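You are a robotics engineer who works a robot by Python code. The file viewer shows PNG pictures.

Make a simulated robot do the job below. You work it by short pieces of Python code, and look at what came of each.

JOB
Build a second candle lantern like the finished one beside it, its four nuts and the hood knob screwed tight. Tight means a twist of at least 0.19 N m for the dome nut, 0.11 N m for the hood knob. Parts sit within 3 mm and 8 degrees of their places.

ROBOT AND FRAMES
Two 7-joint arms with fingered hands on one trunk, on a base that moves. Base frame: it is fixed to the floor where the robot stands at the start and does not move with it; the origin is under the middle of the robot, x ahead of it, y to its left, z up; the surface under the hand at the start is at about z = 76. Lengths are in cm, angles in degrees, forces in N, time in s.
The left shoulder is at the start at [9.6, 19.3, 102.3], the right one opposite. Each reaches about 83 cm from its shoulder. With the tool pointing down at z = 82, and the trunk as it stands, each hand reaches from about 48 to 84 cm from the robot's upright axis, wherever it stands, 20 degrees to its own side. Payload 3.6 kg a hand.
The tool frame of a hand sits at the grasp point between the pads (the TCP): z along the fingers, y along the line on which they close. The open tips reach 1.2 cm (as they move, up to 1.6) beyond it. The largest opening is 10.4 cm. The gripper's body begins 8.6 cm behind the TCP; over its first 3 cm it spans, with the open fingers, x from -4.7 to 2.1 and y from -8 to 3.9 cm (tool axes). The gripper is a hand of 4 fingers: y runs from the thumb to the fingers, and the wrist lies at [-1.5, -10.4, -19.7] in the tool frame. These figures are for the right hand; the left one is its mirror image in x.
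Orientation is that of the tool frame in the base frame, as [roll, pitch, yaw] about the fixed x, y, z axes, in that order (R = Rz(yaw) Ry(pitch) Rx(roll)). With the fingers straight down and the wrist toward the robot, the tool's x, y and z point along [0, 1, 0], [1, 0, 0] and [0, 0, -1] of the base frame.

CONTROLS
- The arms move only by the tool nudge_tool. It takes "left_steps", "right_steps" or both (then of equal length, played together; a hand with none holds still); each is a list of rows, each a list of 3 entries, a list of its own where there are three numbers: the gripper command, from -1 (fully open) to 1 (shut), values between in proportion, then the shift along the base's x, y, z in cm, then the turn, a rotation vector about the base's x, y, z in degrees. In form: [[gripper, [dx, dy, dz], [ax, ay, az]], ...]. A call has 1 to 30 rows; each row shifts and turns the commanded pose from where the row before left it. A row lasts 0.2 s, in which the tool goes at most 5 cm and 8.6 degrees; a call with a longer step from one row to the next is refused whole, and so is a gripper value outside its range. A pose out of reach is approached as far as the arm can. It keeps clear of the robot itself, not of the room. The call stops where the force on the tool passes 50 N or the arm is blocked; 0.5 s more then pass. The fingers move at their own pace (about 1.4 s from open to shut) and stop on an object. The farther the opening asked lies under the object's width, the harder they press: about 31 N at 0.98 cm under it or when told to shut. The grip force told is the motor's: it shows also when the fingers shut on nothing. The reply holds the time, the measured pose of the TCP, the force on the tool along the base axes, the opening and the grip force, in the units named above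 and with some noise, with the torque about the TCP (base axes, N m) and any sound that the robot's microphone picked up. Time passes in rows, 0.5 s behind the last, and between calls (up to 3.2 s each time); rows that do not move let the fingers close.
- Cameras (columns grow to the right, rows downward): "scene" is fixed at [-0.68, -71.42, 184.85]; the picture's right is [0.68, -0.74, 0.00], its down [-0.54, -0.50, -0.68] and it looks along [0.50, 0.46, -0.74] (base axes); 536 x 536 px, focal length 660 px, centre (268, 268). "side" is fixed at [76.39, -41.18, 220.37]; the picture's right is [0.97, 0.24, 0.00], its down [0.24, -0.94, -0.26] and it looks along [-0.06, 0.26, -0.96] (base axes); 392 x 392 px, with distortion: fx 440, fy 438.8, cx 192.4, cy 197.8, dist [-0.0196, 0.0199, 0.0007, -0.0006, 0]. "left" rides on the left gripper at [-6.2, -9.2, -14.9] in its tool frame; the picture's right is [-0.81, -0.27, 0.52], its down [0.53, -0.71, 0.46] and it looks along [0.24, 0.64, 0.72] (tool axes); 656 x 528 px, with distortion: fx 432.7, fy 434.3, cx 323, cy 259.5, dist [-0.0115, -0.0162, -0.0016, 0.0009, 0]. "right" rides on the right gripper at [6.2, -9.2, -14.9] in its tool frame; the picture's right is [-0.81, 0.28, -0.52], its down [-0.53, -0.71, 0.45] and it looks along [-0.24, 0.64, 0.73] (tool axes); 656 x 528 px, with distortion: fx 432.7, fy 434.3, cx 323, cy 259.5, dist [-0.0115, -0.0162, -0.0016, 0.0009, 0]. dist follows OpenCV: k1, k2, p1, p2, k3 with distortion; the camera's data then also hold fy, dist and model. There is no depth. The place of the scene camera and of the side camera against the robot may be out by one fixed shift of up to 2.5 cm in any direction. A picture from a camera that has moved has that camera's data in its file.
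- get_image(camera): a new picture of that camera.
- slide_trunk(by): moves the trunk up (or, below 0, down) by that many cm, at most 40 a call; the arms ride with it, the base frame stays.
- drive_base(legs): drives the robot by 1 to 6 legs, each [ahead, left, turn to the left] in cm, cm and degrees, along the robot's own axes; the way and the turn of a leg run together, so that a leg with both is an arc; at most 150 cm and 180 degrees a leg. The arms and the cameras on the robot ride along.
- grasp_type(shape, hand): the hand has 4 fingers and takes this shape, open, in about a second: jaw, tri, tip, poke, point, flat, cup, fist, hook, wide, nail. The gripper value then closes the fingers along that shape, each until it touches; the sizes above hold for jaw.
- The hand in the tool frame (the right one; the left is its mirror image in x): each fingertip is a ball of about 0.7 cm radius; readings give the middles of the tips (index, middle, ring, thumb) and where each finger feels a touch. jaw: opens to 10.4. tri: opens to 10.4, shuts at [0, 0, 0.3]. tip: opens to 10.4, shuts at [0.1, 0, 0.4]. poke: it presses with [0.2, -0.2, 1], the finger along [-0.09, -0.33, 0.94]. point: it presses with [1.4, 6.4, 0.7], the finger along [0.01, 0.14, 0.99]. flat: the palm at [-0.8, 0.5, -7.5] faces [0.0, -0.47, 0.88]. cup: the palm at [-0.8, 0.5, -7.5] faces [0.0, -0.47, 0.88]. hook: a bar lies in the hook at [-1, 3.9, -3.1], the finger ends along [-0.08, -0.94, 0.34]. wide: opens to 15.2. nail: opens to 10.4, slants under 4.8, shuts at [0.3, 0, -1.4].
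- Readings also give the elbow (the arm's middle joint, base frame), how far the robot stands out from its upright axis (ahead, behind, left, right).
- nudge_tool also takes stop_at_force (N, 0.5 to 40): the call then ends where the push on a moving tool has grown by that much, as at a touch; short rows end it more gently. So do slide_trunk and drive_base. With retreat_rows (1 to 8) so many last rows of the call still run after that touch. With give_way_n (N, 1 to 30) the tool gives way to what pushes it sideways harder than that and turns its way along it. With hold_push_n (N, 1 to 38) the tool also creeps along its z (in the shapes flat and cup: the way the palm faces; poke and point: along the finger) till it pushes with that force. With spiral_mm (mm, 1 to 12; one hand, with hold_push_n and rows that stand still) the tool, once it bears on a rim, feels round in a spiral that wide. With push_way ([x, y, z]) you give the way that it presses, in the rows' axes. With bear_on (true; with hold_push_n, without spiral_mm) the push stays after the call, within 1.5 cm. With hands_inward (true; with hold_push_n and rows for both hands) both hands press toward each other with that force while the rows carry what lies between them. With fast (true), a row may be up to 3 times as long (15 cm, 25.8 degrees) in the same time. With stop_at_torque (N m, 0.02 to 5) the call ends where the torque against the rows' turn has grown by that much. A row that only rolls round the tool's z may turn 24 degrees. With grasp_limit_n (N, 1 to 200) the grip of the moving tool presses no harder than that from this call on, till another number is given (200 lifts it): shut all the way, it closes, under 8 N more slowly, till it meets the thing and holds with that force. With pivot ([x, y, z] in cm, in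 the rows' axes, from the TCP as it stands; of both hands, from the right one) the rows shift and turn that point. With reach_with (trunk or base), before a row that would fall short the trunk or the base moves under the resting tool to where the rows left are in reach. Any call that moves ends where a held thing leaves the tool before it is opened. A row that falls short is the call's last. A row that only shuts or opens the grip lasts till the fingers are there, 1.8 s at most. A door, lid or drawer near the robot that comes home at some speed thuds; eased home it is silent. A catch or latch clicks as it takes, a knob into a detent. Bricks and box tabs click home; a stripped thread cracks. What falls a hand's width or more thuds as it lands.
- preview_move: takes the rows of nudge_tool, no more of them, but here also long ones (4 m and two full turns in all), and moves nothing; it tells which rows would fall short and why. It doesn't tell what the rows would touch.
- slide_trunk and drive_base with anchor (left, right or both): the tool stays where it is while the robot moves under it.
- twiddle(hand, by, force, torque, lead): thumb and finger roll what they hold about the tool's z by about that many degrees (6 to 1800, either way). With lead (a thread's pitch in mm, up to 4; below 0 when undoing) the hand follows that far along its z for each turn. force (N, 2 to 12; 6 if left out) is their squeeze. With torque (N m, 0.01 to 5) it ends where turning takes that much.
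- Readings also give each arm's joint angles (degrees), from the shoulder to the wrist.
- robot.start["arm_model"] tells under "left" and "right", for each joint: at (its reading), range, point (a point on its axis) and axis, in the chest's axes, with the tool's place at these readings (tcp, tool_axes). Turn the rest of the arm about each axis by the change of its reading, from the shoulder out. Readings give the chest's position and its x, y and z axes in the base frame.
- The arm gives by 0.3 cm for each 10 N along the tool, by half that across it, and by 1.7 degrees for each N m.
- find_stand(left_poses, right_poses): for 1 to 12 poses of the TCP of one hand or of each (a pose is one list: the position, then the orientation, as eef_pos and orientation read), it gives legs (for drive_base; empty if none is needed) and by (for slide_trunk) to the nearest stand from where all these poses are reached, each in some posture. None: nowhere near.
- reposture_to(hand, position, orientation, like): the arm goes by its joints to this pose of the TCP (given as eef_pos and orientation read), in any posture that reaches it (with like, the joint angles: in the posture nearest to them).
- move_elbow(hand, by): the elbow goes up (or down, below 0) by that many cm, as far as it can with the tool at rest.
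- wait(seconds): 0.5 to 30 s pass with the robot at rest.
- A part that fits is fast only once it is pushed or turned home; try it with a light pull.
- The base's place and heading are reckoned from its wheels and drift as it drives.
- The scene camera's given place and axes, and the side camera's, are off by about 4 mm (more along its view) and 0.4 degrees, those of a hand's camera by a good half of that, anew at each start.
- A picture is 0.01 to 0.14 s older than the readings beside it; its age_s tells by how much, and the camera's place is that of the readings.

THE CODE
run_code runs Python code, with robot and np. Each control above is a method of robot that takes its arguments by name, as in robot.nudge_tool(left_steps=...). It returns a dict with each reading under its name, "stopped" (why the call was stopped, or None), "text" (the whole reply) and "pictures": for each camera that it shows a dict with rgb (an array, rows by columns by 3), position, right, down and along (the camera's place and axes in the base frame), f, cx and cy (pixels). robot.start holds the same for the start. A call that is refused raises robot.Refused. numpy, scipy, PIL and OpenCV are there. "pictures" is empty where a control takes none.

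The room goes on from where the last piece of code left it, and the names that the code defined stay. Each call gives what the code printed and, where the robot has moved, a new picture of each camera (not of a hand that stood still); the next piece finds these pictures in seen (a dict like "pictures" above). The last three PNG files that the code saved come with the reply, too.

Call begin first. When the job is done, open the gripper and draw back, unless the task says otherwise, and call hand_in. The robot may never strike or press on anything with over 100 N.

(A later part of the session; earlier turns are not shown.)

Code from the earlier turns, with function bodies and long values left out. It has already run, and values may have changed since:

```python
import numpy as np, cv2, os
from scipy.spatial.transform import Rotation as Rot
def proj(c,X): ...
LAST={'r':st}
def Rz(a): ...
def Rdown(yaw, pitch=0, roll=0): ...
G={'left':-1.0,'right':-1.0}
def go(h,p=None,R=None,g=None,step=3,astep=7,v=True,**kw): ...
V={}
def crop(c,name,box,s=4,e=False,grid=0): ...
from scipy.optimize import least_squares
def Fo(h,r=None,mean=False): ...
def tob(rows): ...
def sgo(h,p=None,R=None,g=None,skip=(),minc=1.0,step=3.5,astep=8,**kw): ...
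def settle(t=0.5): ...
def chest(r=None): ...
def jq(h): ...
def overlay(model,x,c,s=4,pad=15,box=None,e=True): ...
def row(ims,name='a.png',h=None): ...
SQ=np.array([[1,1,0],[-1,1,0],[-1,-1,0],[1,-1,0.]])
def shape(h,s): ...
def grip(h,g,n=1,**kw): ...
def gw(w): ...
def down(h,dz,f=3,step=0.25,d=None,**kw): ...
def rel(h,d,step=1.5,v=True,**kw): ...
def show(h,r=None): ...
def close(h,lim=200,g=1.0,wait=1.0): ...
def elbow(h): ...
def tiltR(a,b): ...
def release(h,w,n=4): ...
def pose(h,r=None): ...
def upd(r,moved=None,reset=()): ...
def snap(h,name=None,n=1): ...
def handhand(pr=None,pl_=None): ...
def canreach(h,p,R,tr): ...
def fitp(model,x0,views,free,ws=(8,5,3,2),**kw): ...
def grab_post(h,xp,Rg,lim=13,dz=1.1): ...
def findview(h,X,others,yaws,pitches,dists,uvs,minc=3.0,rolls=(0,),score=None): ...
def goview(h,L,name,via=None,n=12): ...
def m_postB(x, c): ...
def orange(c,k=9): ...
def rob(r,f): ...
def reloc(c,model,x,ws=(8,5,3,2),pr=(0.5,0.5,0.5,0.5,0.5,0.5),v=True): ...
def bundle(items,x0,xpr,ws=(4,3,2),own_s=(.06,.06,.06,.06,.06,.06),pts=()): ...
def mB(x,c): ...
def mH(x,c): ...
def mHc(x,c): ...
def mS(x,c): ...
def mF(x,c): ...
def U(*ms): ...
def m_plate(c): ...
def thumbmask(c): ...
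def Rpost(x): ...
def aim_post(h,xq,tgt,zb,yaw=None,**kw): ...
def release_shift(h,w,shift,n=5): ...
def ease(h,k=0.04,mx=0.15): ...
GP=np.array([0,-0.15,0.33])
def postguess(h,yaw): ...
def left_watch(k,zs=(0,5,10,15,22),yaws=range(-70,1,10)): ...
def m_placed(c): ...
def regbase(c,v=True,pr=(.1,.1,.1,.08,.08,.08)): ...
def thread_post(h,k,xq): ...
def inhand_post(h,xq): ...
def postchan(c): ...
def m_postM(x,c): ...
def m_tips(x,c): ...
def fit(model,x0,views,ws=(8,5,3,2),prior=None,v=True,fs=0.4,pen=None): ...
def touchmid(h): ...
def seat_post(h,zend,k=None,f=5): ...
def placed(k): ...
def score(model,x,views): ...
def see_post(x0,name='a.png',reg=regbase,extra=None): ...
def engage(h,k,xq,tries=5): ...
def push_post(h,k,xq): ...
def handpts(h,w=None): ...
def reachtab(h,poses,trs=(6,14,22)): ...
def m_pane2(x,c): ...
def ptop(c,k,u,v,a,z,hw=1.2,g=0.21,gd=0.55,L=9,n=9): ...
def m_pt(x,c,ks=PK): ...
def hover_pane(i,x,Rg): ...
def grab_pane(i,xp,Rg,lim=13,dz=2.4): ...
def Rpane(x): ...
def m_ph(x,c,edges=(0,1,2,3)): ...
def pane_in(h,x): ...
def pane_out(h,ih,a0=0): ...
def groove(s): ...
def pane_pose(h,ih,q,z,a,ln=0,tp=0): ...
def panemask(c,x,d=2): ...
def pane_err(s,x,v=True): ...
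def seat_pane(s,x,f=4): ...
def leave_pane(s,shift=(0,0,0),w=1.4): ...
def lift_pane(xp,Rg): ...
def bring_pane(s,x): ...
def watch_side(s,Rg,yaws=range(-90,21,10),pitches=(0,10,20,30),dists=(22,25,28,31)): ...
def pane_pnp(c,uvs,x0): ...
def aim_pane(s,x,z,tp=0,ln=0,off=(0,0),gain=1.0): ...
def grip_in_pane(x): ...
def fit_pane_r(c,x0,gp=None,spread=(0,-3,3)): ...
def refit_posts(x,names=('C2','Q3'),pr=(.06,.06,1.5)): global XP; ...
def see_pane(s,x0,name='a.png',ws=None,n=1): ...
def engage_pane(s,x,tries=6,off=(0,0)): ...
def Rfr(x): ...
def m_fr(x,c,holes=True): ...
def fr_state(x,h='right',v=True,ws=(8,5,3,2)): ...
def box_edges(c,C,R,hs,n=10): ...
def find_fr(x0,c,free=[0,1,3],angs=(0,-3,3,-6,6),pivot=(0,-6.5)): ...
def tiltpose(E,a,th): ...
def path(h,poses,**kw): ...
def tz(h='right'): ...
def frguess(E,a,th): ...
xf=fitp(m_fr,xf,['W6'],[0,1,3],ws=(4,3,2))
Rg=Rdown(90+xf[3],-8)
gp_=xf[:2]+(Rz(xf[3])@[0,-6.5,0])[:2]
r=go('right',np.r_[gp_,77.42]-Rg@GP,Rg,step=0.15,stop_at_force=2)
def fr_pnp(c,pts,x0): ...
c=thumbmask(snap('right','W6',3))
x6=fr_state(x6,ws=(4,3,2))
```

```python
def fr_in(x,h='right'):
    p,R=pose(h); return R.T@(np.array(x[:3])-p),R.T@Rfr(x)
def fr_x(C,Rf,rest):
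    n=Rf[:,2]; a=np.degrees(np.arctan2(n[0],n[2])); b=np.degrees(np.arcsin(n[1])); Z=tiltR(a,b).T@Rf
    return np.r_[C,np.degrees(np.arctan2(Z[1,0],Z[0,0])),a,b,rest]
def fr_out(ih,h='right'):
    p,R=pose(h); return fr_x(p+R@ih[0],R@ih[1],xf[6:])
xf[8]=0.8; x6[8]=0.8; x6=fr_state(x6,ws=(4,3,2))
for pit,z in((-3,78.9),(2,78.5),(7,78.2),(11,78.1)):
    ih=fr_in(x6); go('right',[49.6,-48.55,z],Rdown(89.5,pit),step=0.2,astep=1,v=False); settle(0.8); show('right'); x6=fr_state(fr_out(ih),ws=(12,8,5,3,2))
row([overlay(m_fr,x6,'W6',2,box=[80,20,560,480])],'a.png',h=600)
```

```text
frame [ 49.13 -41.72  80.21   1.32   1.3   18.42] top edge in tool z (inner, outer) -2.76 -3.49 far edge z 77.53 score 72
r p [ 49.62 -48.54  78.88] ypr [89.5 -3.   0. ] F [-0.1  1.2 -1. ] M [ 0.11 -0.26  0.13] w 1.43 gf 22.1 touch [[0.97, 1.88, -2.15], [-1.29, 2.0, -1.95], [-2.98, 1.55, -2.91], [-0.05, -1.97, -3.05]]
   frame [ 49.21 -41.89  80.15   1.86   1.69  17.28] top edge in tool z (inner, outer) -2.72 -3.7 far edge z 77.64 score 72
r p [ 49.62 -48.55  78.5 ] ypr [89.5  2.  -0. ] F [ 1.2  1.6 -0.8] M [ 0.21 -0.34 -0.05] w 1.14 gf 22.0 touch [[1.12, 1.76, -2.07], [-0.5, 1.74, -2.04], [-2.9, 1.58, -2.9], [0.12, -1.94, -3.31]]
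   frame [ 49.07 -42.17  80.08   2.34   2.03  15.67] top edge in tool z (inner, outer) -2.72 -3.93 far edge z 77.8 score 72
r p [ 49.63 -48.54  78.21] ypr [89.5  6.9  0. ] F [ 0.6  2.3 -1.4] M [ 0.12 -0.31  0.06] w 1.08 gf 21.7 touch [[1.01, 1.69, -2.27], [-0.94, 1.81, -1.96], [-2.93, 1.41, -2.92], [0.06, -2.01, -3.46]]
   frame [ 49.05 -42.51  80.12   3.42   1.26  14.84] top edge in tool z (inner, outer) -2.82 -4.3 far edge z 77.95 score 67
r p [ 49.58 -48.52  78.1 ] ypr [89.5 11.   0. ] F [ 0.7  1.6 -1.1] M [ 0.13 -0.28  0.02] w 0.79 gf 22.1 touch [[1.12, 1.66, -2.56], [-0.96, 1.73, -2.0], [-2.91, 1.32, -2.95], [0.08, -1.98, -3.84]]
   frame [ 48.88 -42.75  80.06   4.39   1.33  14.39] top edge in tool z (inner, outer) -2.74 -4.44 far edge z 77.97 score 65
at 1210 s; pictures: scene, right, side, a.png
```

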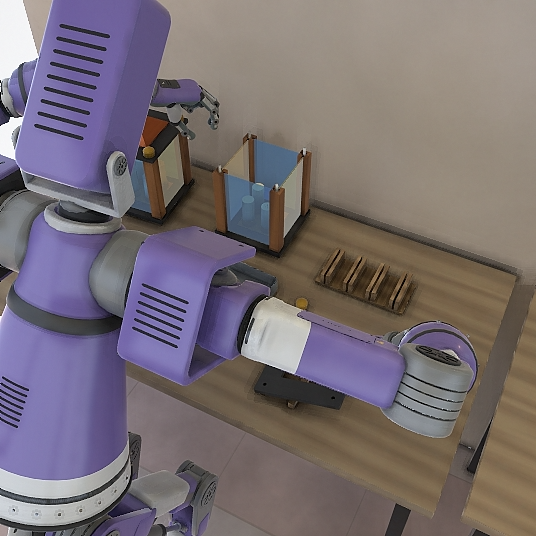

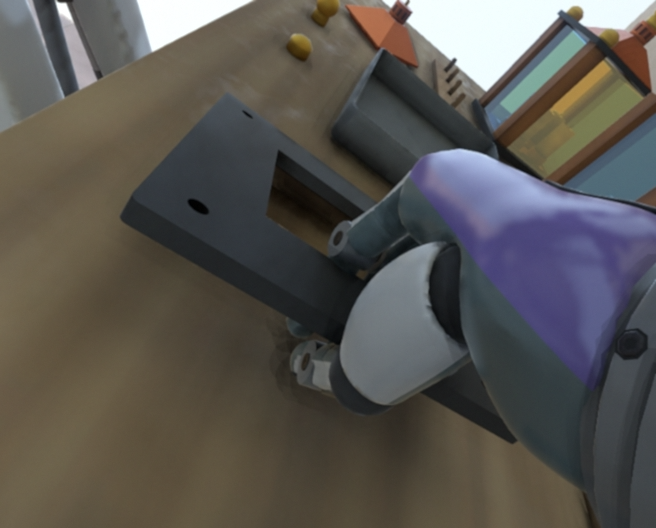

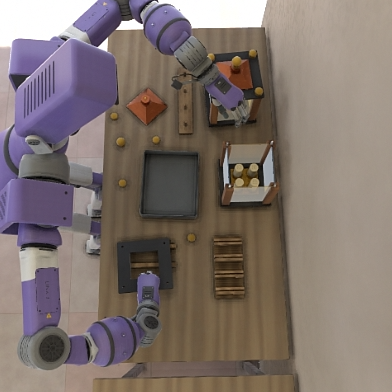

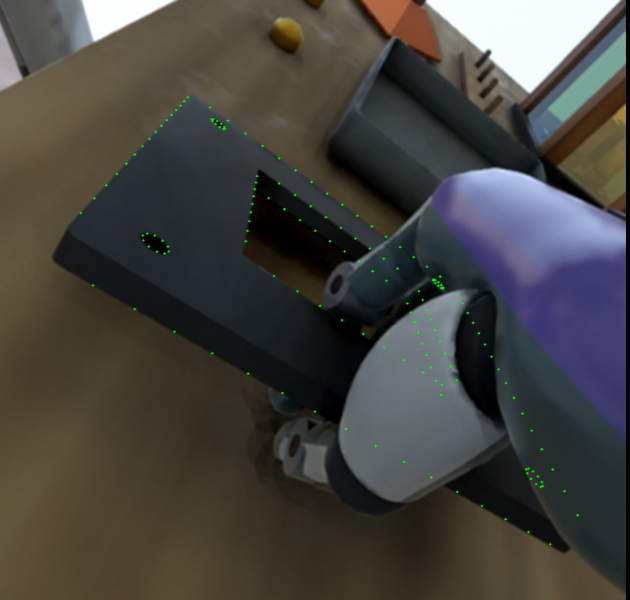

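```python
go('right',[49.6,-48.55,77.9],Rdown(89.5,0),step=0.2,astep=1); 
release('right',3.0,n=12); x6=fr_state(np.r_[49.2,-42.4,78.8,2,0,4,xf[6:]],ws=(14,8,5,3,2))
rel('right',[0,0,-0.25],0.1); release('right',4.9,n=8)
c=thumbmask(snap('right','W6',2)); xf=find_fr(np.r_[49.4,-42.4,78.3,2,0,0,xf[6:]],c)
row([overlay(m_fr,xf,'W6',2,box=[0,0,656,528])],'a.png',h=600)
for u,v,z in((49.7,-42.4,77.5),(49.7,-42.4,90),(60,-35,99),(72,-25,99),(82.3,-15.2,99),(82.3,-15.2,94.5)):
    print((u,v,z),[(canreach('left',[u,v+6.5,z],Rdown(-90),tr),canreach('right',[u,v-6.5,z],Rdown(90),tr)) for tr in(6,10,14,20)])
print(chest()[0])
```

```text
r p [ 49.66 -48.49  78.23] ypr [89.4  1.3 -1. ] F [-0.6 -2.2  4.8] M [ 0.85 -0.68 -0.02] w 0.82 gf 21.7 touch [[1.12, 1.7, -2.65], [-0.98, 1.9, -2.32], [-2.81, 1.55, -2.89], [0.17, -2.09, -3.52]]
r p [ 49.68 -48.5   78.15] ypr [89.4  1.3 -1. ] F [0.1 1.1 0. ] M [-0.07 -0.03  0.05] w 2.4 gf 2.1 touch [[1.04, 1.95, -0.76], None, None, [-0.01, -2.05, -1.31]]
   frame [ 48.86 -42.43  79.08   0.3    0.03   6.57] top edge in tool z (inner, outer) -1.42 -1.97 far edge z 78.11 score 44
r p [ 49.59 -48.59  77.63] ypr [89.3  0.   0.5] F [0.6 1.4 0.2] M [-0.01 -0.02  0.01] w 2.46 gf 1.0 touch [[1.03, 1.96, -0.51], None, None, [-0.03, -2.16, -0.88]]
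r p [ 49.59 -48.57  77.64] ypr [89.3  0.   0.5] F [ 0.2 -0.2  0.2] M [-0.   -0.01 -0.02] w 4.84 gf 0.0 
frame [ 48.79 -42.34  78.3   -0.15   0.     0.  ] score 43
(49.7, -42.4, 77.5) [(1, 1), (1, 1), (1, 1), (1, 1)]
(49.7, -42.4, 90) [(1, 1), (1, 1), (1, 1), (1, 1)]
(60, -35, 99) [(1, 1), (1, 1), (1, 1), (1, 1)]
(72, -25, 99) [(1, 1), (1, 1), (1, 1), (1, 1)]
(82.3, -15.2, 99) [(1, 1), (1, 1), (1, 1), (1, 1)]
(82.3, -15.2, 94.5) [(1, 1), (1, 1), (1, 1), (1, 1)]
[ 25.7  -14.77 117.27]
at 1221 s; pictures: scene, right, side, a.png
```

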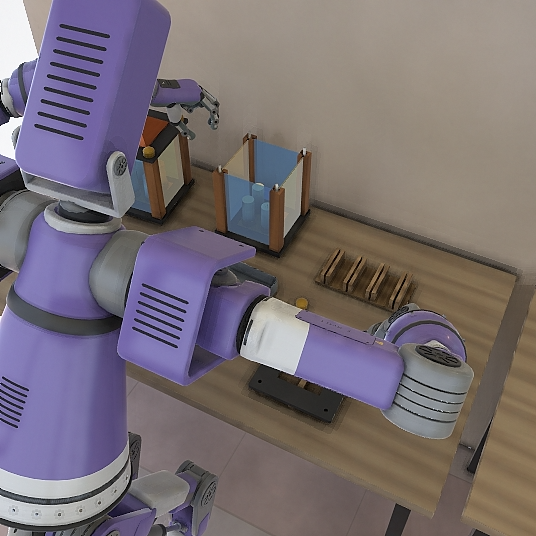

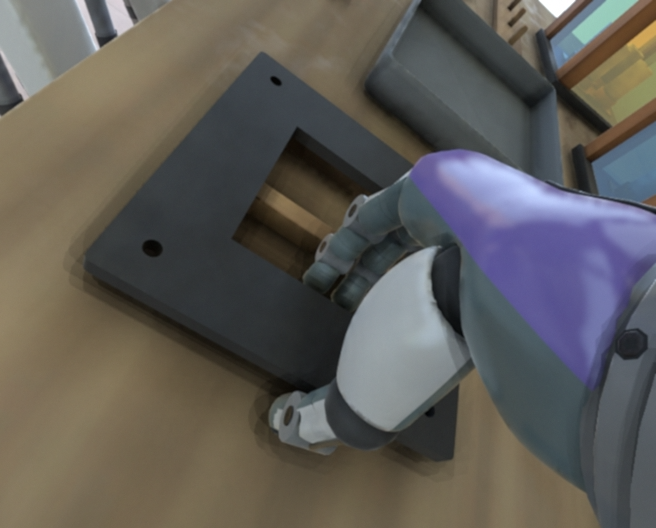

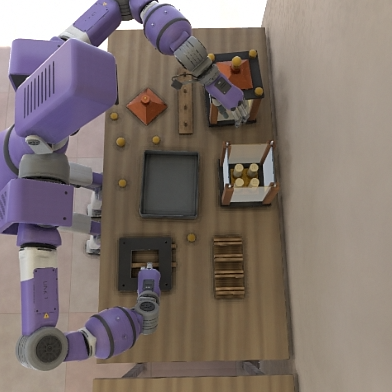

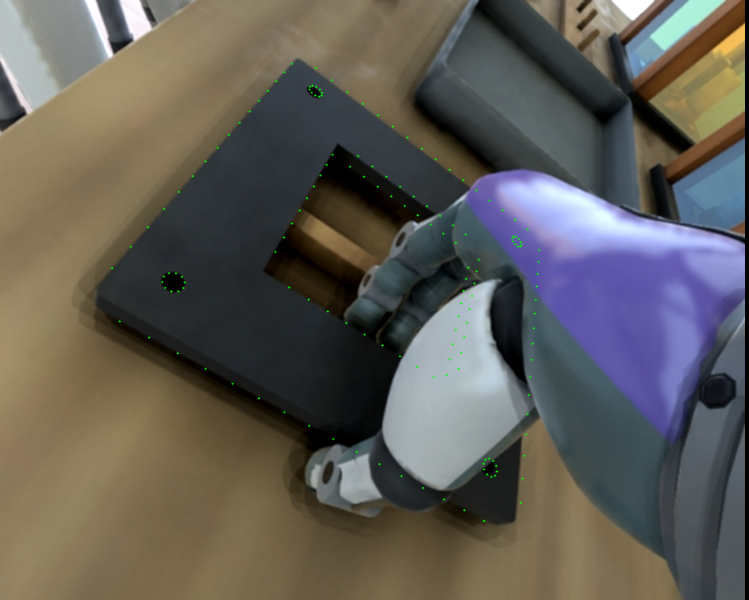

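```python
xf=fitp(m_fr,xf,['W6'],[0,1,2,3],ws=(4,3,2))
RR=Rdown(90+xf[3],3); RL=Rdown(-90+xf[3],3)
def bandpt(x,sg,z): return np.r_[x[:2]+(Rz(x[3])@[0,sg*6.5,0])[:2],z]
go('right',bandpt(xf,-1,77.25)-RR@GP,RR,step=0.2,astep=1,stop_at_force=3)
sgo('left',[62,-14,102],Rdown(-65,8)); print(jq('left'),elbow('left'))
sgo('left',[51,-30,94],Rdown(-90,3)); print(jq('left'),elbow('left'))
grip('left',gw(4.7),3)
sgo('left',bandpt(xf,1,84)+[0,1.5,0]-RL@GP,RL,step=2,minc=0.3); settle(); print(jq('left'),elbow('left'),handhand())
thumbmask(snap('left','L6',2)); thumbmask(snap('right','W6',2)); xl=fitp(m_fr,xf,['L6'],[0,1,2,3],ws=(8,5,3,2))
row([overlay(m_fr,xl,'L6',1,box=[0,0,656,528]),overlay(m_fr,xf,'W6',1,box=[0,0,656,528])],'a.png')
```

```text
fit [ 48.76 -42.23  78.1   -0.07] inliers ['79/81'] med 0.2
r p [ 48.75 -48.6   77.59] ypr [89.9  3.  -0.1] F [-0.6 -0.4 -0.5] M [-0.03  0.02  0.04] w 4.84 gf 0.1 
l p [ 61.96 -14.03 101.96] ypr [-65.   8.  -0.] F [-0.2  0.6 -0.1] M [-0.04 -0.05  0.04] w 3.28 gf 0.0 
[113.9  48.1 -76.8 129.1  80.6 -56.4  18.6] [ 50.08  25.95 115.29]
l p [ 50.99 -30.02  93.98] ypr [-89.9   3.   -0.1] F [ 0.8 -0.1  0.4] M [-0.01  0.01  0.01] w 3.28 gf 0.0 
[109.1  15.  -88.2 122.   69.4 -56.   20. ] [ 57.88   9.72 111.29]
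l p [ 48.77 -34.36  84.36] ypr [-90.1   3.    0. ] F [ 0.2 -0.6 -0.1] M [ 0.03 -0.02  0.  ] w 4.54 gf 0.1 
[ 97.4   6.7 -96.9 113.3  52.8 -52.4  22.2] [ 56.54   5.58 104.62] 4.8
fit [ 48.67 -42.2   78.17   0.29] inliers ['78/85'] med 0.21
at 1230 s; pictures: scene, right, left, side, a.png
```

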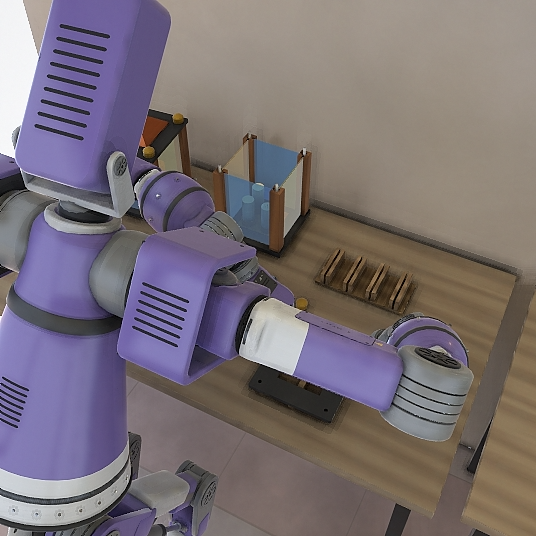

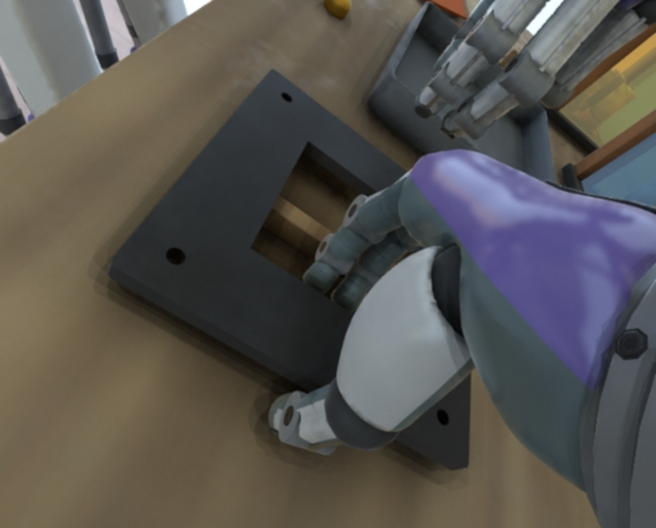

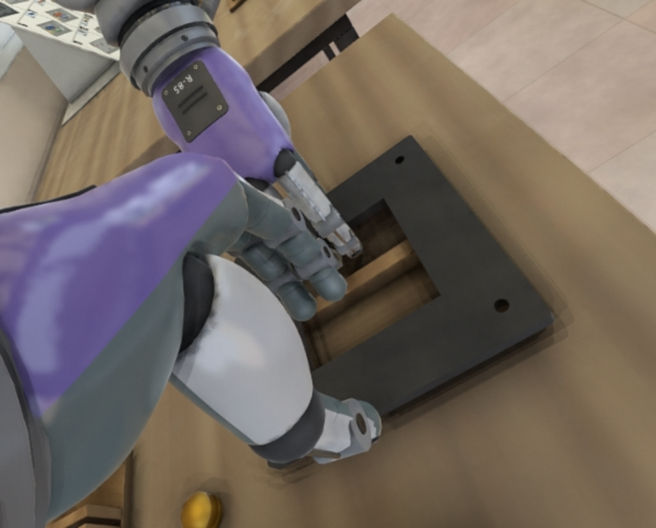

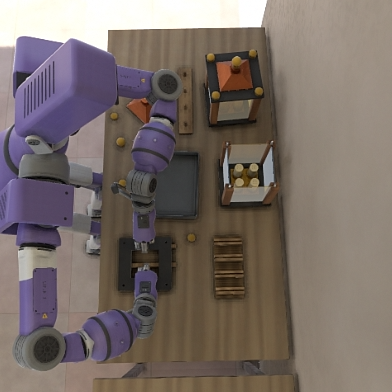

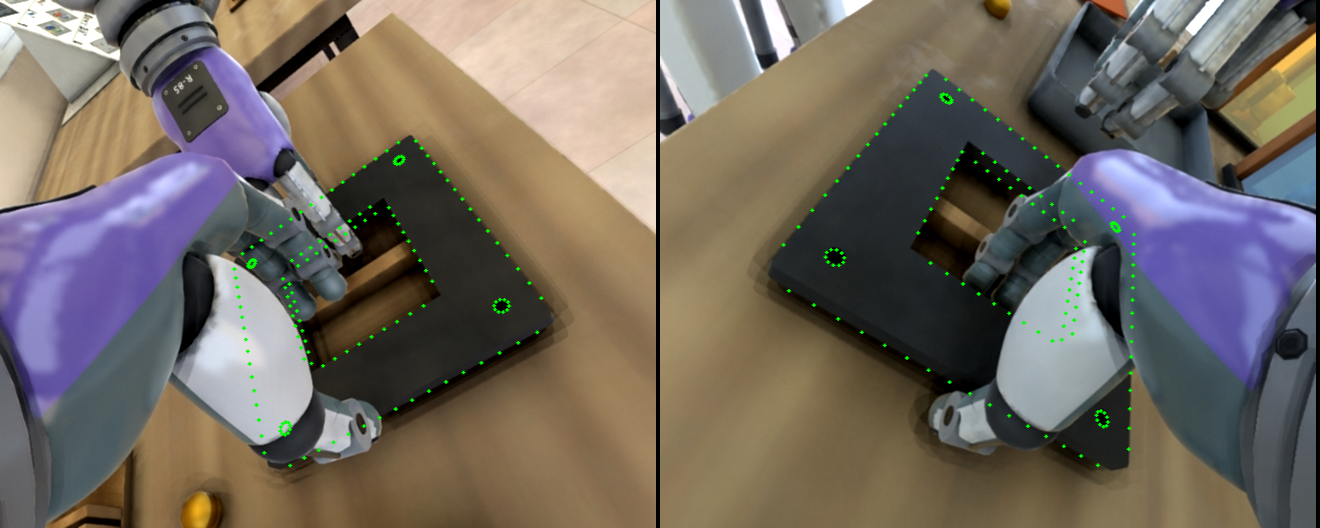

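```python
xf[:4]=(xf[:4]+xl[:4])/2; print(xf[:4])
RR=Rdown(90+xf[3],3); RL=Rdown(-90+xf[3],3)
grip('left',gw(5.0),3); settle()
go('left',bandpt(xf,1,80.2)-RL@GP,RL,step=0.6,stop_at_force=2); settle(); print(handhand())
thumbmask(snap('left','L6',2)); xl=fitp(m_fr,xf,['L6'],[0,1,3],ws=(5,3,2))
r=go('left',bandpt(xl,1,77.2)-RL@GP,RL,step=0.2,stop_at_force=2); settle(); show('left'); show('right'); print(handhand())
snap('left','L6',2); snap('right','W6',2); row([crop(V['L6'],None,[180,130,480,480],2,True),crop(V['W6'],None,[180,130,480,480],2,True)])
```

```text
[ 48.72 -42.21  78.14   0.11]
l p [ 48.72 -35.84  80.5 ] ypr [-89.9   2.9   0. ] F [ 0.9 -0.1  0.4] M [-0.01 -0.02 -0.03] w 5.0 gf 0.1 
1.6
fit [ 48.64 -42.18   0.15] inliers ['72/83'] med 0.43
l p [ 48.64 -35.79  77.52] ypr [-89.9   3.    0. ] F [-0.9 -0.2 -0.2] M [0.01 0.02 0.02] w 5.0 gf 0.1 
l p [ 48.64 -35.79  77.52] ypr [-89.9   3.    0. ] F [0.1 0.  0.1] M [-0.01  0.01  0.01] w 5.0 gf 0.0 
r p [ 48.75 -48.6   77.59] ypr [89.9  3.  -0.1] F [-0.   0.1  0.4] M [ 0.01 -0.01  0.04] w 4.84 gf 0.0 
0.8
at 1237 s; pictures: scene, left, side, a.png
```

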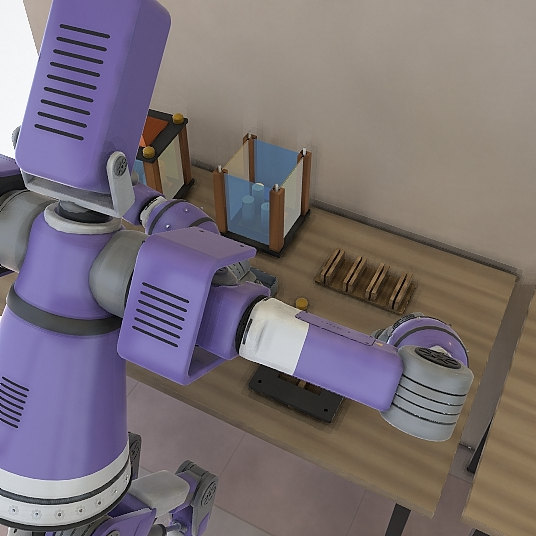

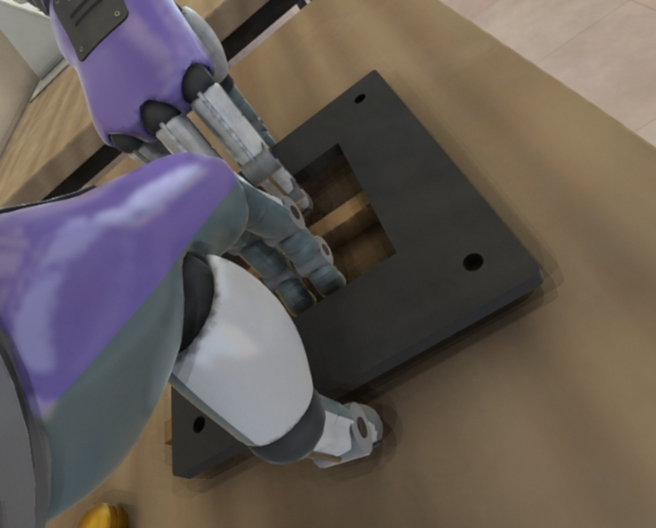

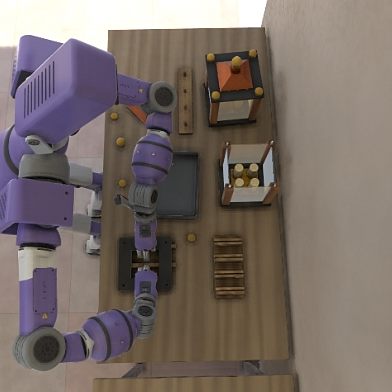

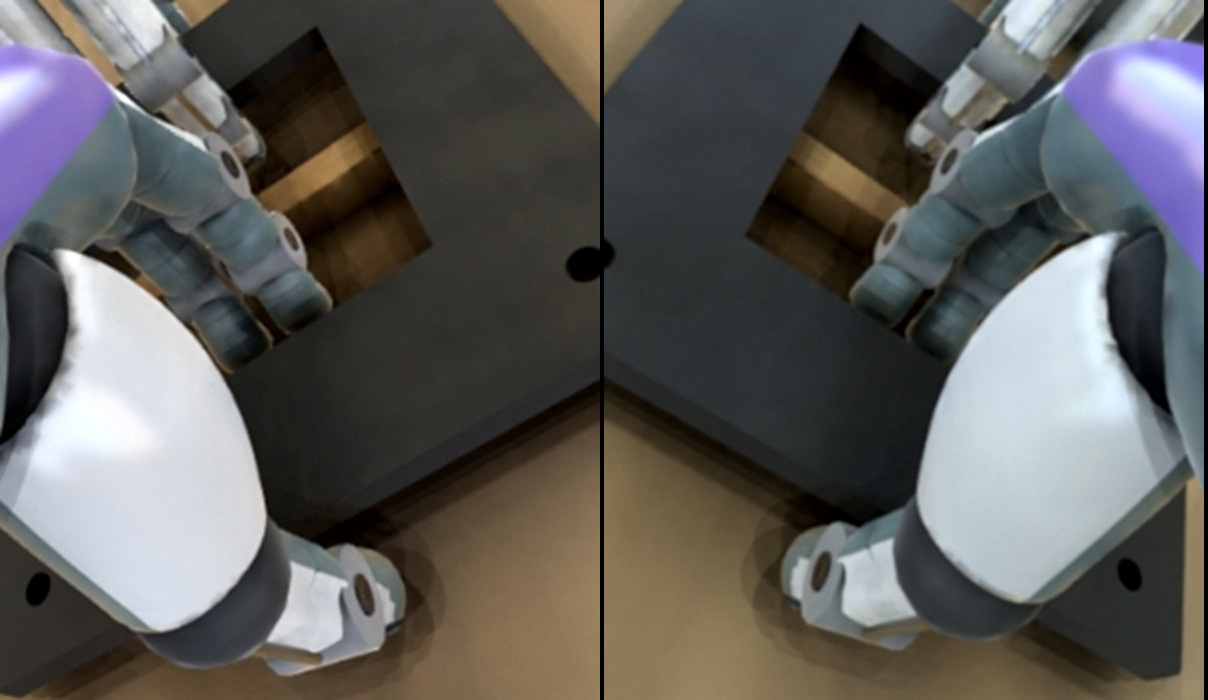

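```python
def nud2(rl,rr,**kw):
    r=None
    for i in range(0,len(rl),30):
        r=robot.nudge_tool(left_steps=tob(rl[i:i+30]),right_steps=tob(rr[i:i+30]),**kw)
        upd(r,{'left':rl[i:i+30],'right':rr[i:i+30]},('left','right') if r['stopped'] else ())
        G['left']=rl[min(i+29,len(rl)-1)][0]; G['right']=rr[min(i+29,len(rr)-1)][0]
        if r['stopped']: break
    return r
def move2(d,rv=(0,0,0),about=None,step=0.5,astep=0.7,g=None,ease_=False,**kw):
    d=np.array(d,float); rv=np.array(rv,float); n=max(1,int(np.ceil(max(np.linalg.norm(d)/step,np.linalg.norm(rv)/astep)-1e-6)))
    if ease_: n=int(n*1.5)+1
    ts=np.arange(n+1)/n
    if ease_: ts=(1-np.cos(np.pi*ts))/2
    C=(pose('left')[0]+pose('right')[0])/2 if about is None else np.array(about,float); rows={}
    for h in('left','right'):
        p=pose(h)[0]; P=[C+d*t+Rot.from_rotvec(rv*t,degrees=True).apply(p-C) for t in ts]
        rows[h]=[[G[h] if g is None else g,(P[i+1]-P[i]).tolist(),(rv*(ts[i+1]-ts[i])).tolist()] for i in range(n)]
    if kw.pop('dry',False): return robot.preview_move(left_steps=tob(rows['left']),right_steps=tob(rows['right']))['text']
    return nud2(rows['left'],rows['right'],**kw)
def grip2(ws,**kw):
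    rows=[[gw(w),[0,0,0],[0,0,0]] for w in ws]; return nud2(rows,rows,**kw)
def fr2(x,ws=(8,5,3,2),v=True):
    a=thumbmask(snap('right','W6',1)); b=thumbmask(snap('left','L6',1))
    x=fitp(m_fr,x,[a,b],[0,1,2,3,4,5],ws=ws,v=False)
    if v:
        rel_=[]
        for h,sg in(('left',1),('right',-1)):
            p,R=pose(h); rel_.append((R.T@(x[:3]+Rfr(x)@[0,sg*6.5,-0.8]-p)).round(2))
        print('   frame',x[:6].round(2),'band underside in hands',rel_,'score',score(m_fr,x,[a]),score(m_fr,x,[b]))
    return x
grip2([4.5,4.2,3.9,3.6,3.3,3.3,3.3],grasp_limit_n=9); settle(1.0); show('left'); show('right'); x6=fr2(xf)
move2([0,0,1.0],step=0.15); settle(1.0); show('left'); show('right'); x6[2]+=0.9; x6=fr2(x6)
settle(3.0); x6=fr2(x6)
```

```text
l p [ 48.63 -35.77  77.48] ypr [-89.9   2.9   0. ] F [0.3 2.9 0. ] M [ 0.01 -0.   -0.02] w 3.63 gf 9.0 touch [[-0.84, 2.02, 0.09], [0.95, 2.01, 0.06], None, [-0.09, -2.01, -0.1]]
r p [ 48.74 -48.6   77.55] ypr [89.9  2.9 -0.1] F [ 0.  -2.9  0. ] M [0.01 0.01 0.01] w 3.69 gf 9.0 touch [[0.81, 1.89, 0.14], [-0.91, 1.93, 0.19], None, [0.02, -2.05, -0.05]]
   frame [ 48.71 -42.19  78.19   0.18   0.34   0.01] band underside in hands [array([ 0.06, -0.09,  0.09]), array([ 0.02, -0.1 ,  0.16])] score 45 49
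l p [ 48.64 -35.76  78.46] ypr [-89.8   2.9   0. ] F [-0.3  3.3 -2.1] M [0.   0.   0.01] w 3.64 gf 8.0 touch [[-0.82, 2.06, 0.07], [0.95, 2.0, 0.16], None, [-0.05, -2.05, -0.09]]
r p [ 48.76 -48.59  78.52] ypr [89.9  2.9 -0.1] F [ 0.3 -3.3 -1.8] M [-0.   -0.04 -0.04] w 3.61 gf 8.7 touch [[0.83, 1.84, 0.16], [-0.9, 1.95, 0.21], None, [0.02, -2.04, 0.03]]
   frame [ 48.71 -42.17  79.15   0.05   2.42  -0.07] band underside in hands [array([ 0.03, -0.1 ,  0.09]), array([ 0.08, -0.09,  0.17])] score 29 53
   frame [ 48.71 -42.17  79.18  -0.1    2.93   0.12] band underside in hands [array([ 0.04, -0.1 ,  0.09]), array([ 0.11, -0.09,  0.1 ])] score 27 45
at 1247 s; pictures: scene, right, left, side
```

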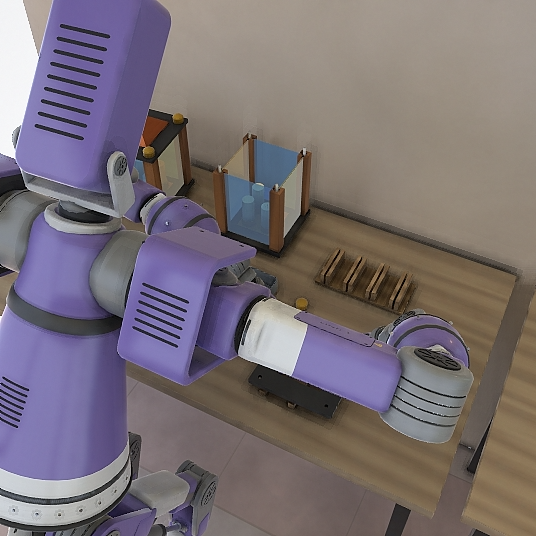

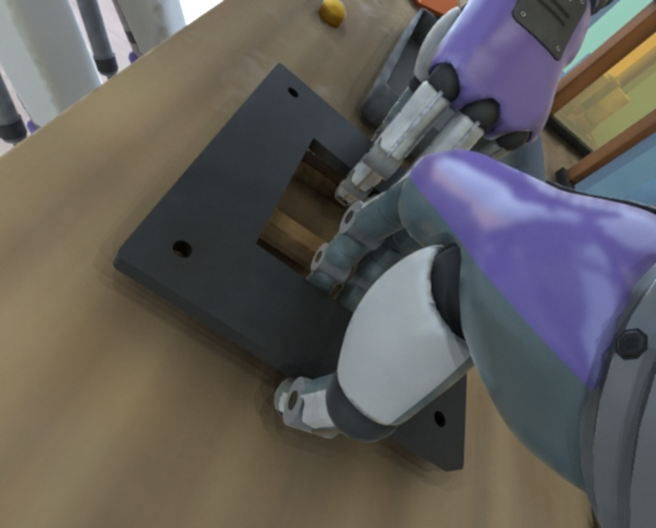

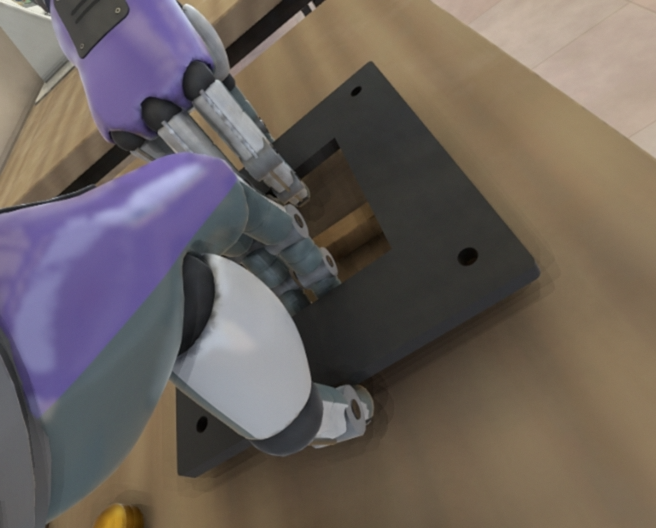

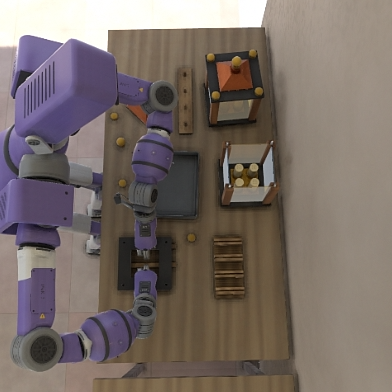

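```python
nud2([[G['left'],[0,0.08,0],[0,0,0]]]*1+[[G['left'],[0,0,0],[0,0,0]]],[[G['right'],[0,-0.08,0],[0,0,0]]]*1+[[G['right'],[0,0,0],[0,0,0]]])
move2([0,0,0.6],step=0.15)
x6[2]+=0.6
for i in range(4):
    settle(3.0); x6=fr2(x6)
show('left'); show('right')
row([overlay(m_fr,x6,'L6',2,box=[160,40,560,500]),overlay(m_fr,x6,'W6',2,box=[90,40,490,500])],'a.png',h=700)
```

```text
frame [ 48.84 -42.18  79.87   0.11   4.22  -0.15] band underside in hands [array([ 0.1 , -0.05, -0.02]), array([-0.03,  0.  ,  0.06])] score 36 35
   frame [ 48.85 -42.16  79.9    0.07   3.87  -0.48] band underside in hands [array([ 0.13, -0.06, -0.09]), array([-0.04,  0.02,  0.07])] score 39 27
   frame [ 48.85 -42.16  79.9    0.07   3.85  -0.44] band underside in hands [array([ 0.12, -0.06, -0.08]), array([-0.04,  0.02,  0.06])] score 39 27
   frame [ 48.85 -42.16  79.89   0.07   3.86  -0.51] band underside in hands [array([ 0.13, -0.07, -0.09]), array([-0.04,  0.03,  0.07])] score 37 28
l p [ 48.67 -35.72  79.07] ypr [-89.8   2.9   0. ] F [-0.1  0.9 -2.4] M [0.02 0.   0.  ] w 3.56 gf 9.7 touch [[-0.81, 2.06, -0.15], [0.89, 2.13, 0.01], None, [0.01, -1.93, -0.26]]
r p [ 48.76 -48.68  79.11] ypr [89.9  2.9 -0.1] F [ 0.1 -0.9 -2. ] M [ 0.04 -0.03 -0.01] w 3.62 gf 8.7 touch [[0.82, 2.03, 0.01], [-0.8, 2.06, 0.19], None, [-0.03, -1.93, -0.09]]
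at 1260 s; pictures: scene, right, left, side, a.png
```

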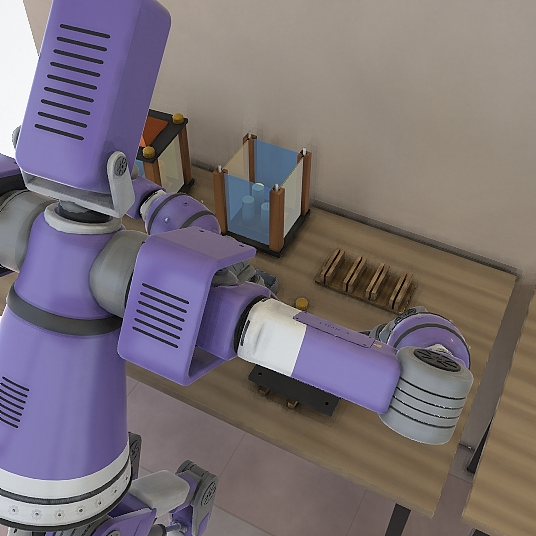

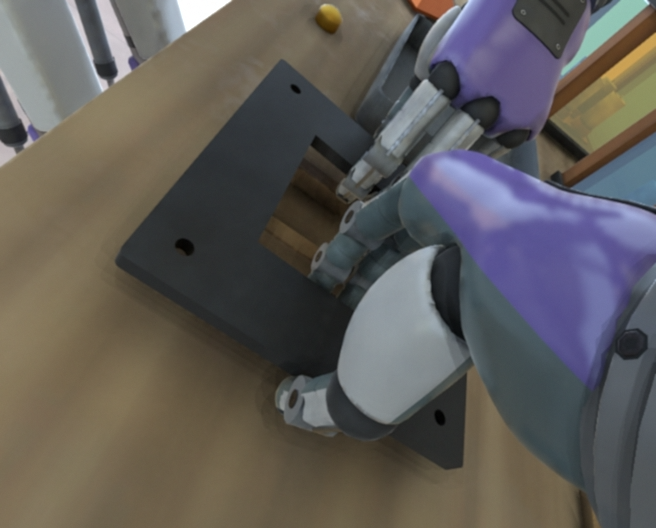

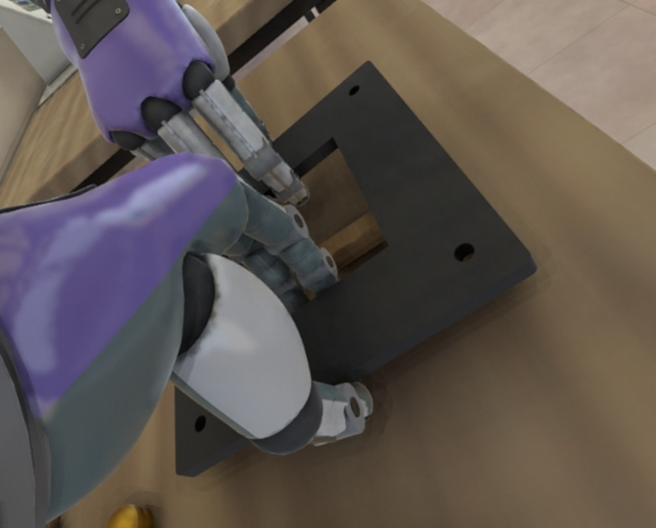

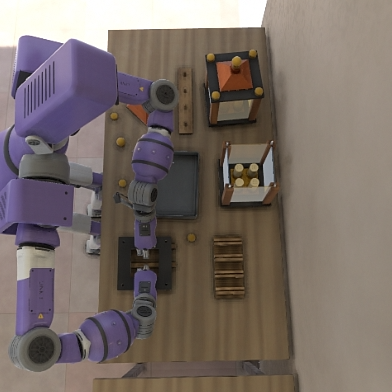

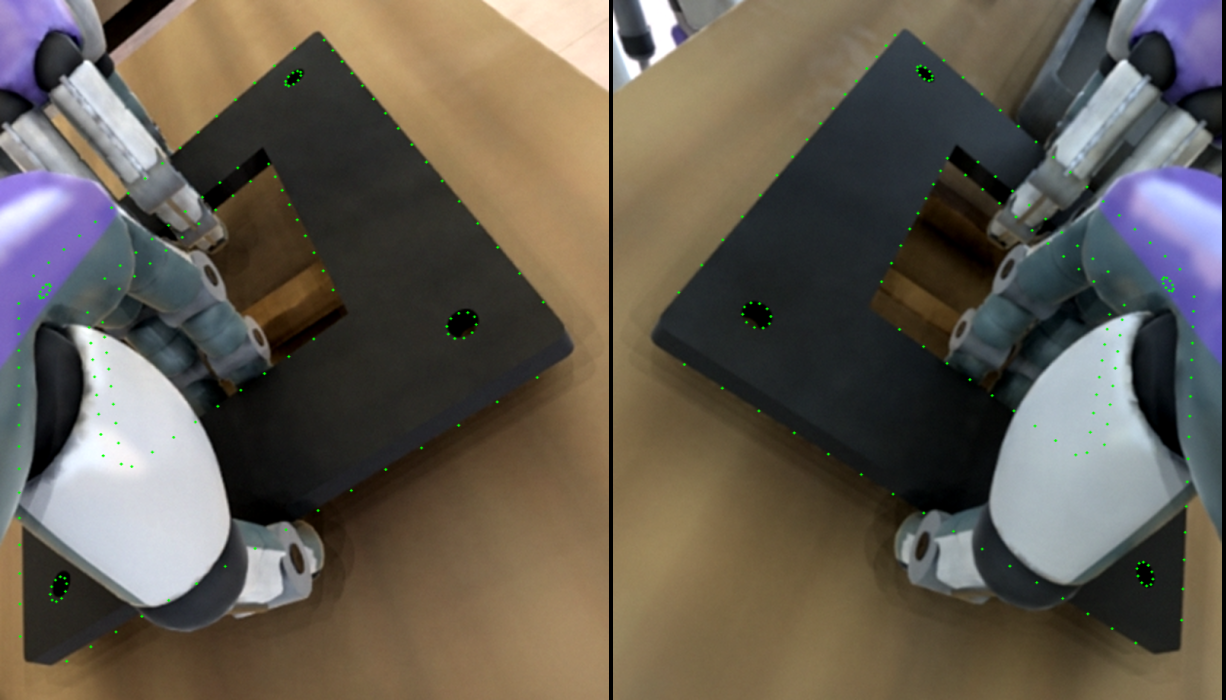

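```python
def fr_fit1(x,c,ws=(8,5,3,2),free=[0,1,2,3,4,5]): return fitp(m_fr,x,[c],free,ws=ws,v=False)
print(fr_fit1(x6,V['W6'],free=[0,1,2,3,4,5,8])[:9].round(2),fr_fit1(x6,V['L6'],free=[0,1,2,3,4,5,8])[:9].round(2))
xf[8]=0.65; x6[8]=0.65
def mv(d,rv=(0,0,0),wait=0.6,**kw):
    global x6
    ih=fr_in(x6); r=move2(d,rv,about=x6[:3],ease_=True,**kw); settle(wait); x6=fr2(fr_out(ih))
    print('   F',Fo('left',None,True).round(1),Fo('right',None,True).round(1),'tz',tz('left'),tz('right'),'gf',LAST['r']['left_finger_force'],LAST['r']['right_finger_force']); return r
mv([0,0,1.5],[0,-3.9,0]); mv([3,0,0],step=1); mv([-3,0,0],step=1); mv([0,3,0],step=1); mv([0,-3,0],step=1)
```

```text
[ 48.92 -42.12  79.84  -0.25   3.45  -0.67   8.5    4.5    0.78] [ 48.81 -42.34  79.77   0.1    3.31  -0.2    8.5    4.5    0.82]
   frame [ 48.77 -42.24  81.41   0.01  -2.29  -0.02] band underside in hands [array([ 0.08,  0.04, -0.1 ]), array([-0.  , -0.05,  0.  ])] score 42 41
   F [-0.4  1.3 -2.1] [-0.1 -1.4 -1.8] tz [-0.19, -0.07, None, -0.31] [-0.03, -0.03, None, -0.2] gf 3.2 8.1
   frame [ 51.71 -42.13  81.56   0.16  -5.5   -0.34] band underside in hands [array([ 0.07, -0.04, -0.3 ]), array([ 0.02,  0.07, -0.08])] score 36 50
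   F [-0.   1.5 -1.8] [-0.2 -1.1 -2.7] tz [-0.26, None, None, -0.56] [-0.05, -0.05, None, -0.23] gf 0.5 5.6
   frame [ 48.57 -42.14  81.38   0.81  -6.28   0.45] band underside in hands [array([-0.08, -0.06, -0.01]), array([0.11, 0.06, 0.03])] score 26 44
   F [-0.   1.3 -2.2] [-0.1 -1.  -2. ] tz [0.0, None, None, -0.12] [0.03, -0.17, None, -0.21] gf 0.7 3.4
   frame [ 48.47 -39.11  81.44   0.28 -10.22   0.53] band underside in hands [array([-0.08, -0.06, -0.04]), array([ 0.2 ,  0.09, -0.04])] score 23 51
   F [-0.1  0.3 -1.9] [ 0.1 -0.3 -2.4] tz [0.12, -0.06, None, -0.01] [0.0, -0.23, None, -0.26] gf 0.4 1.1
   frame [ 48.45 -42.16  81.41   0.51 -11.5    1.03] band underside in hands [array([-0.11, -0.01,  0.06]), array([ 0.21,  0.03, -0.11])] score 32 45
   F [ 0.1 -0.1 -2.3] [ 0.2  0.7 -2.2] tz [0.14, -0.13, None, -0.16] [-0.01, -0.17, None, -0.27] gf 0.6 3.3
at 1272 s; pictures: scene, right, left, side
```

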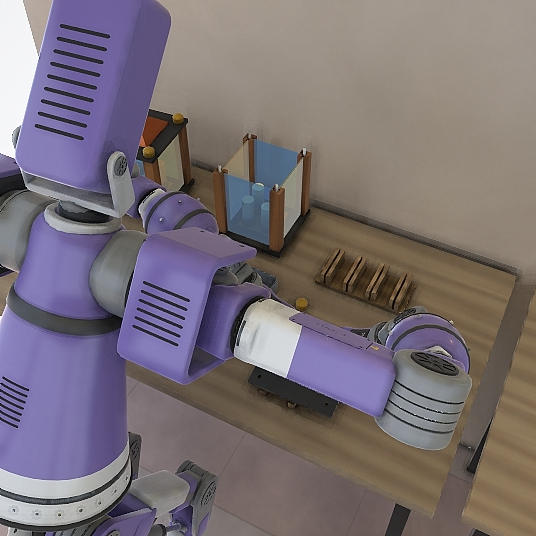

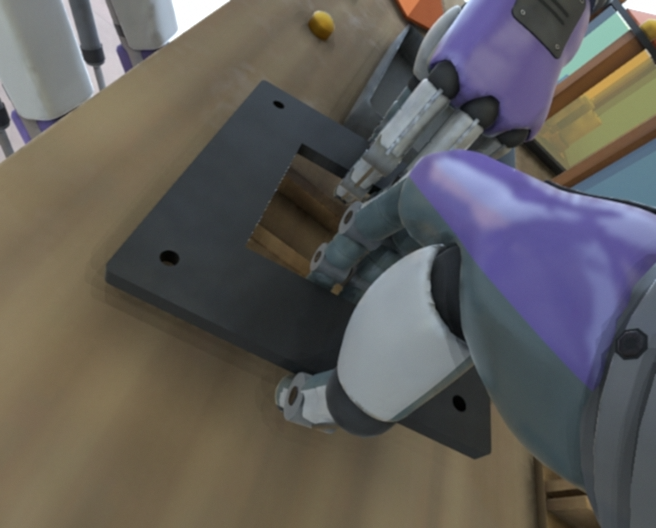

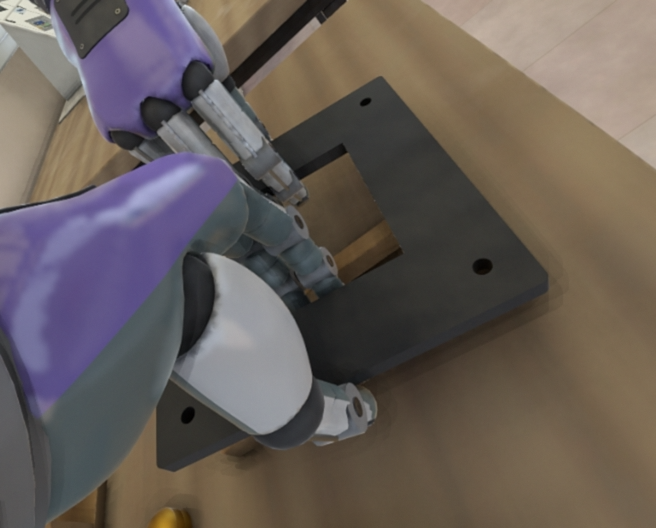

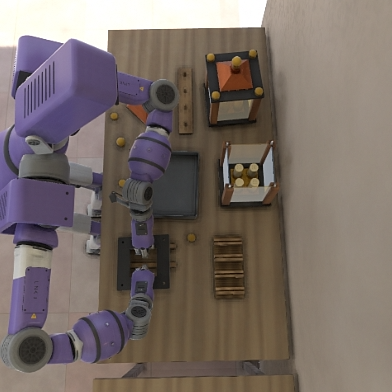

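```python
xf[8]=0.8; x6[8]=0.8
mv([0.9,0,-1.2],[0,3.9,0],step=0.3)
zl=(pose('left')[0][2]+pose('right')[0][2])/2
r=move2([0,0,77.55-zl],step=0.15,stop_at_force=5); settle(); show('left'); show('right')
x6=fr2(np.r_[x6[:2],78.2,x6[3],0,0,x6[6:]],ws=(12,8,5,3,2))
```

```text
frame [ 49.3  -42.18  80.1    0.05  -8.26   0.76] band underside in hands [array([-0.11, -0.01,  0.14]), array([ 0.28, -0.02,  0.06])] score 19 58
   F [-0.2  0.8 -2.3] [ 0.  -0.6 -2.2] tz [0.32, 0.11, None, -0.02] [0.18, -0.07, None, -0.24] gf 0.5 0.7
l p [ 49.52 -35.67  77.53] ypr [-89.9   2.9  -0. ] F [ 0.1  0.2 -1.7] M [ 0.02 -0.03  0.01] w 3.21 gf 0.0 touch [[-0.91, 1.99, 0.24], [0.87, 2.01, 0.2], None, [-0.05, -1.97, 0.0]]
r p [ 49.68 -48.66  77.6 ] ypr [90.   3.  -0.1] F [ 0.2 -0.2 -2.2] M [0.01 0.02 0.  ] w 3.15 gf 0.5 touch [[0.97, 1.88, 0.12], [-0.89, 1.89, 0.05], None, [-0.03, -2.08, -0.26]]
   frame [ 49.43 -42.14  78.26   0.55  -1.25   0.45] band underside in hands [array([-0.14, -0.03,  0.12]), array([0.18, 0.02, 0.09])] score 27 63
at 1278 s; pictures: scene, right, left, side
```

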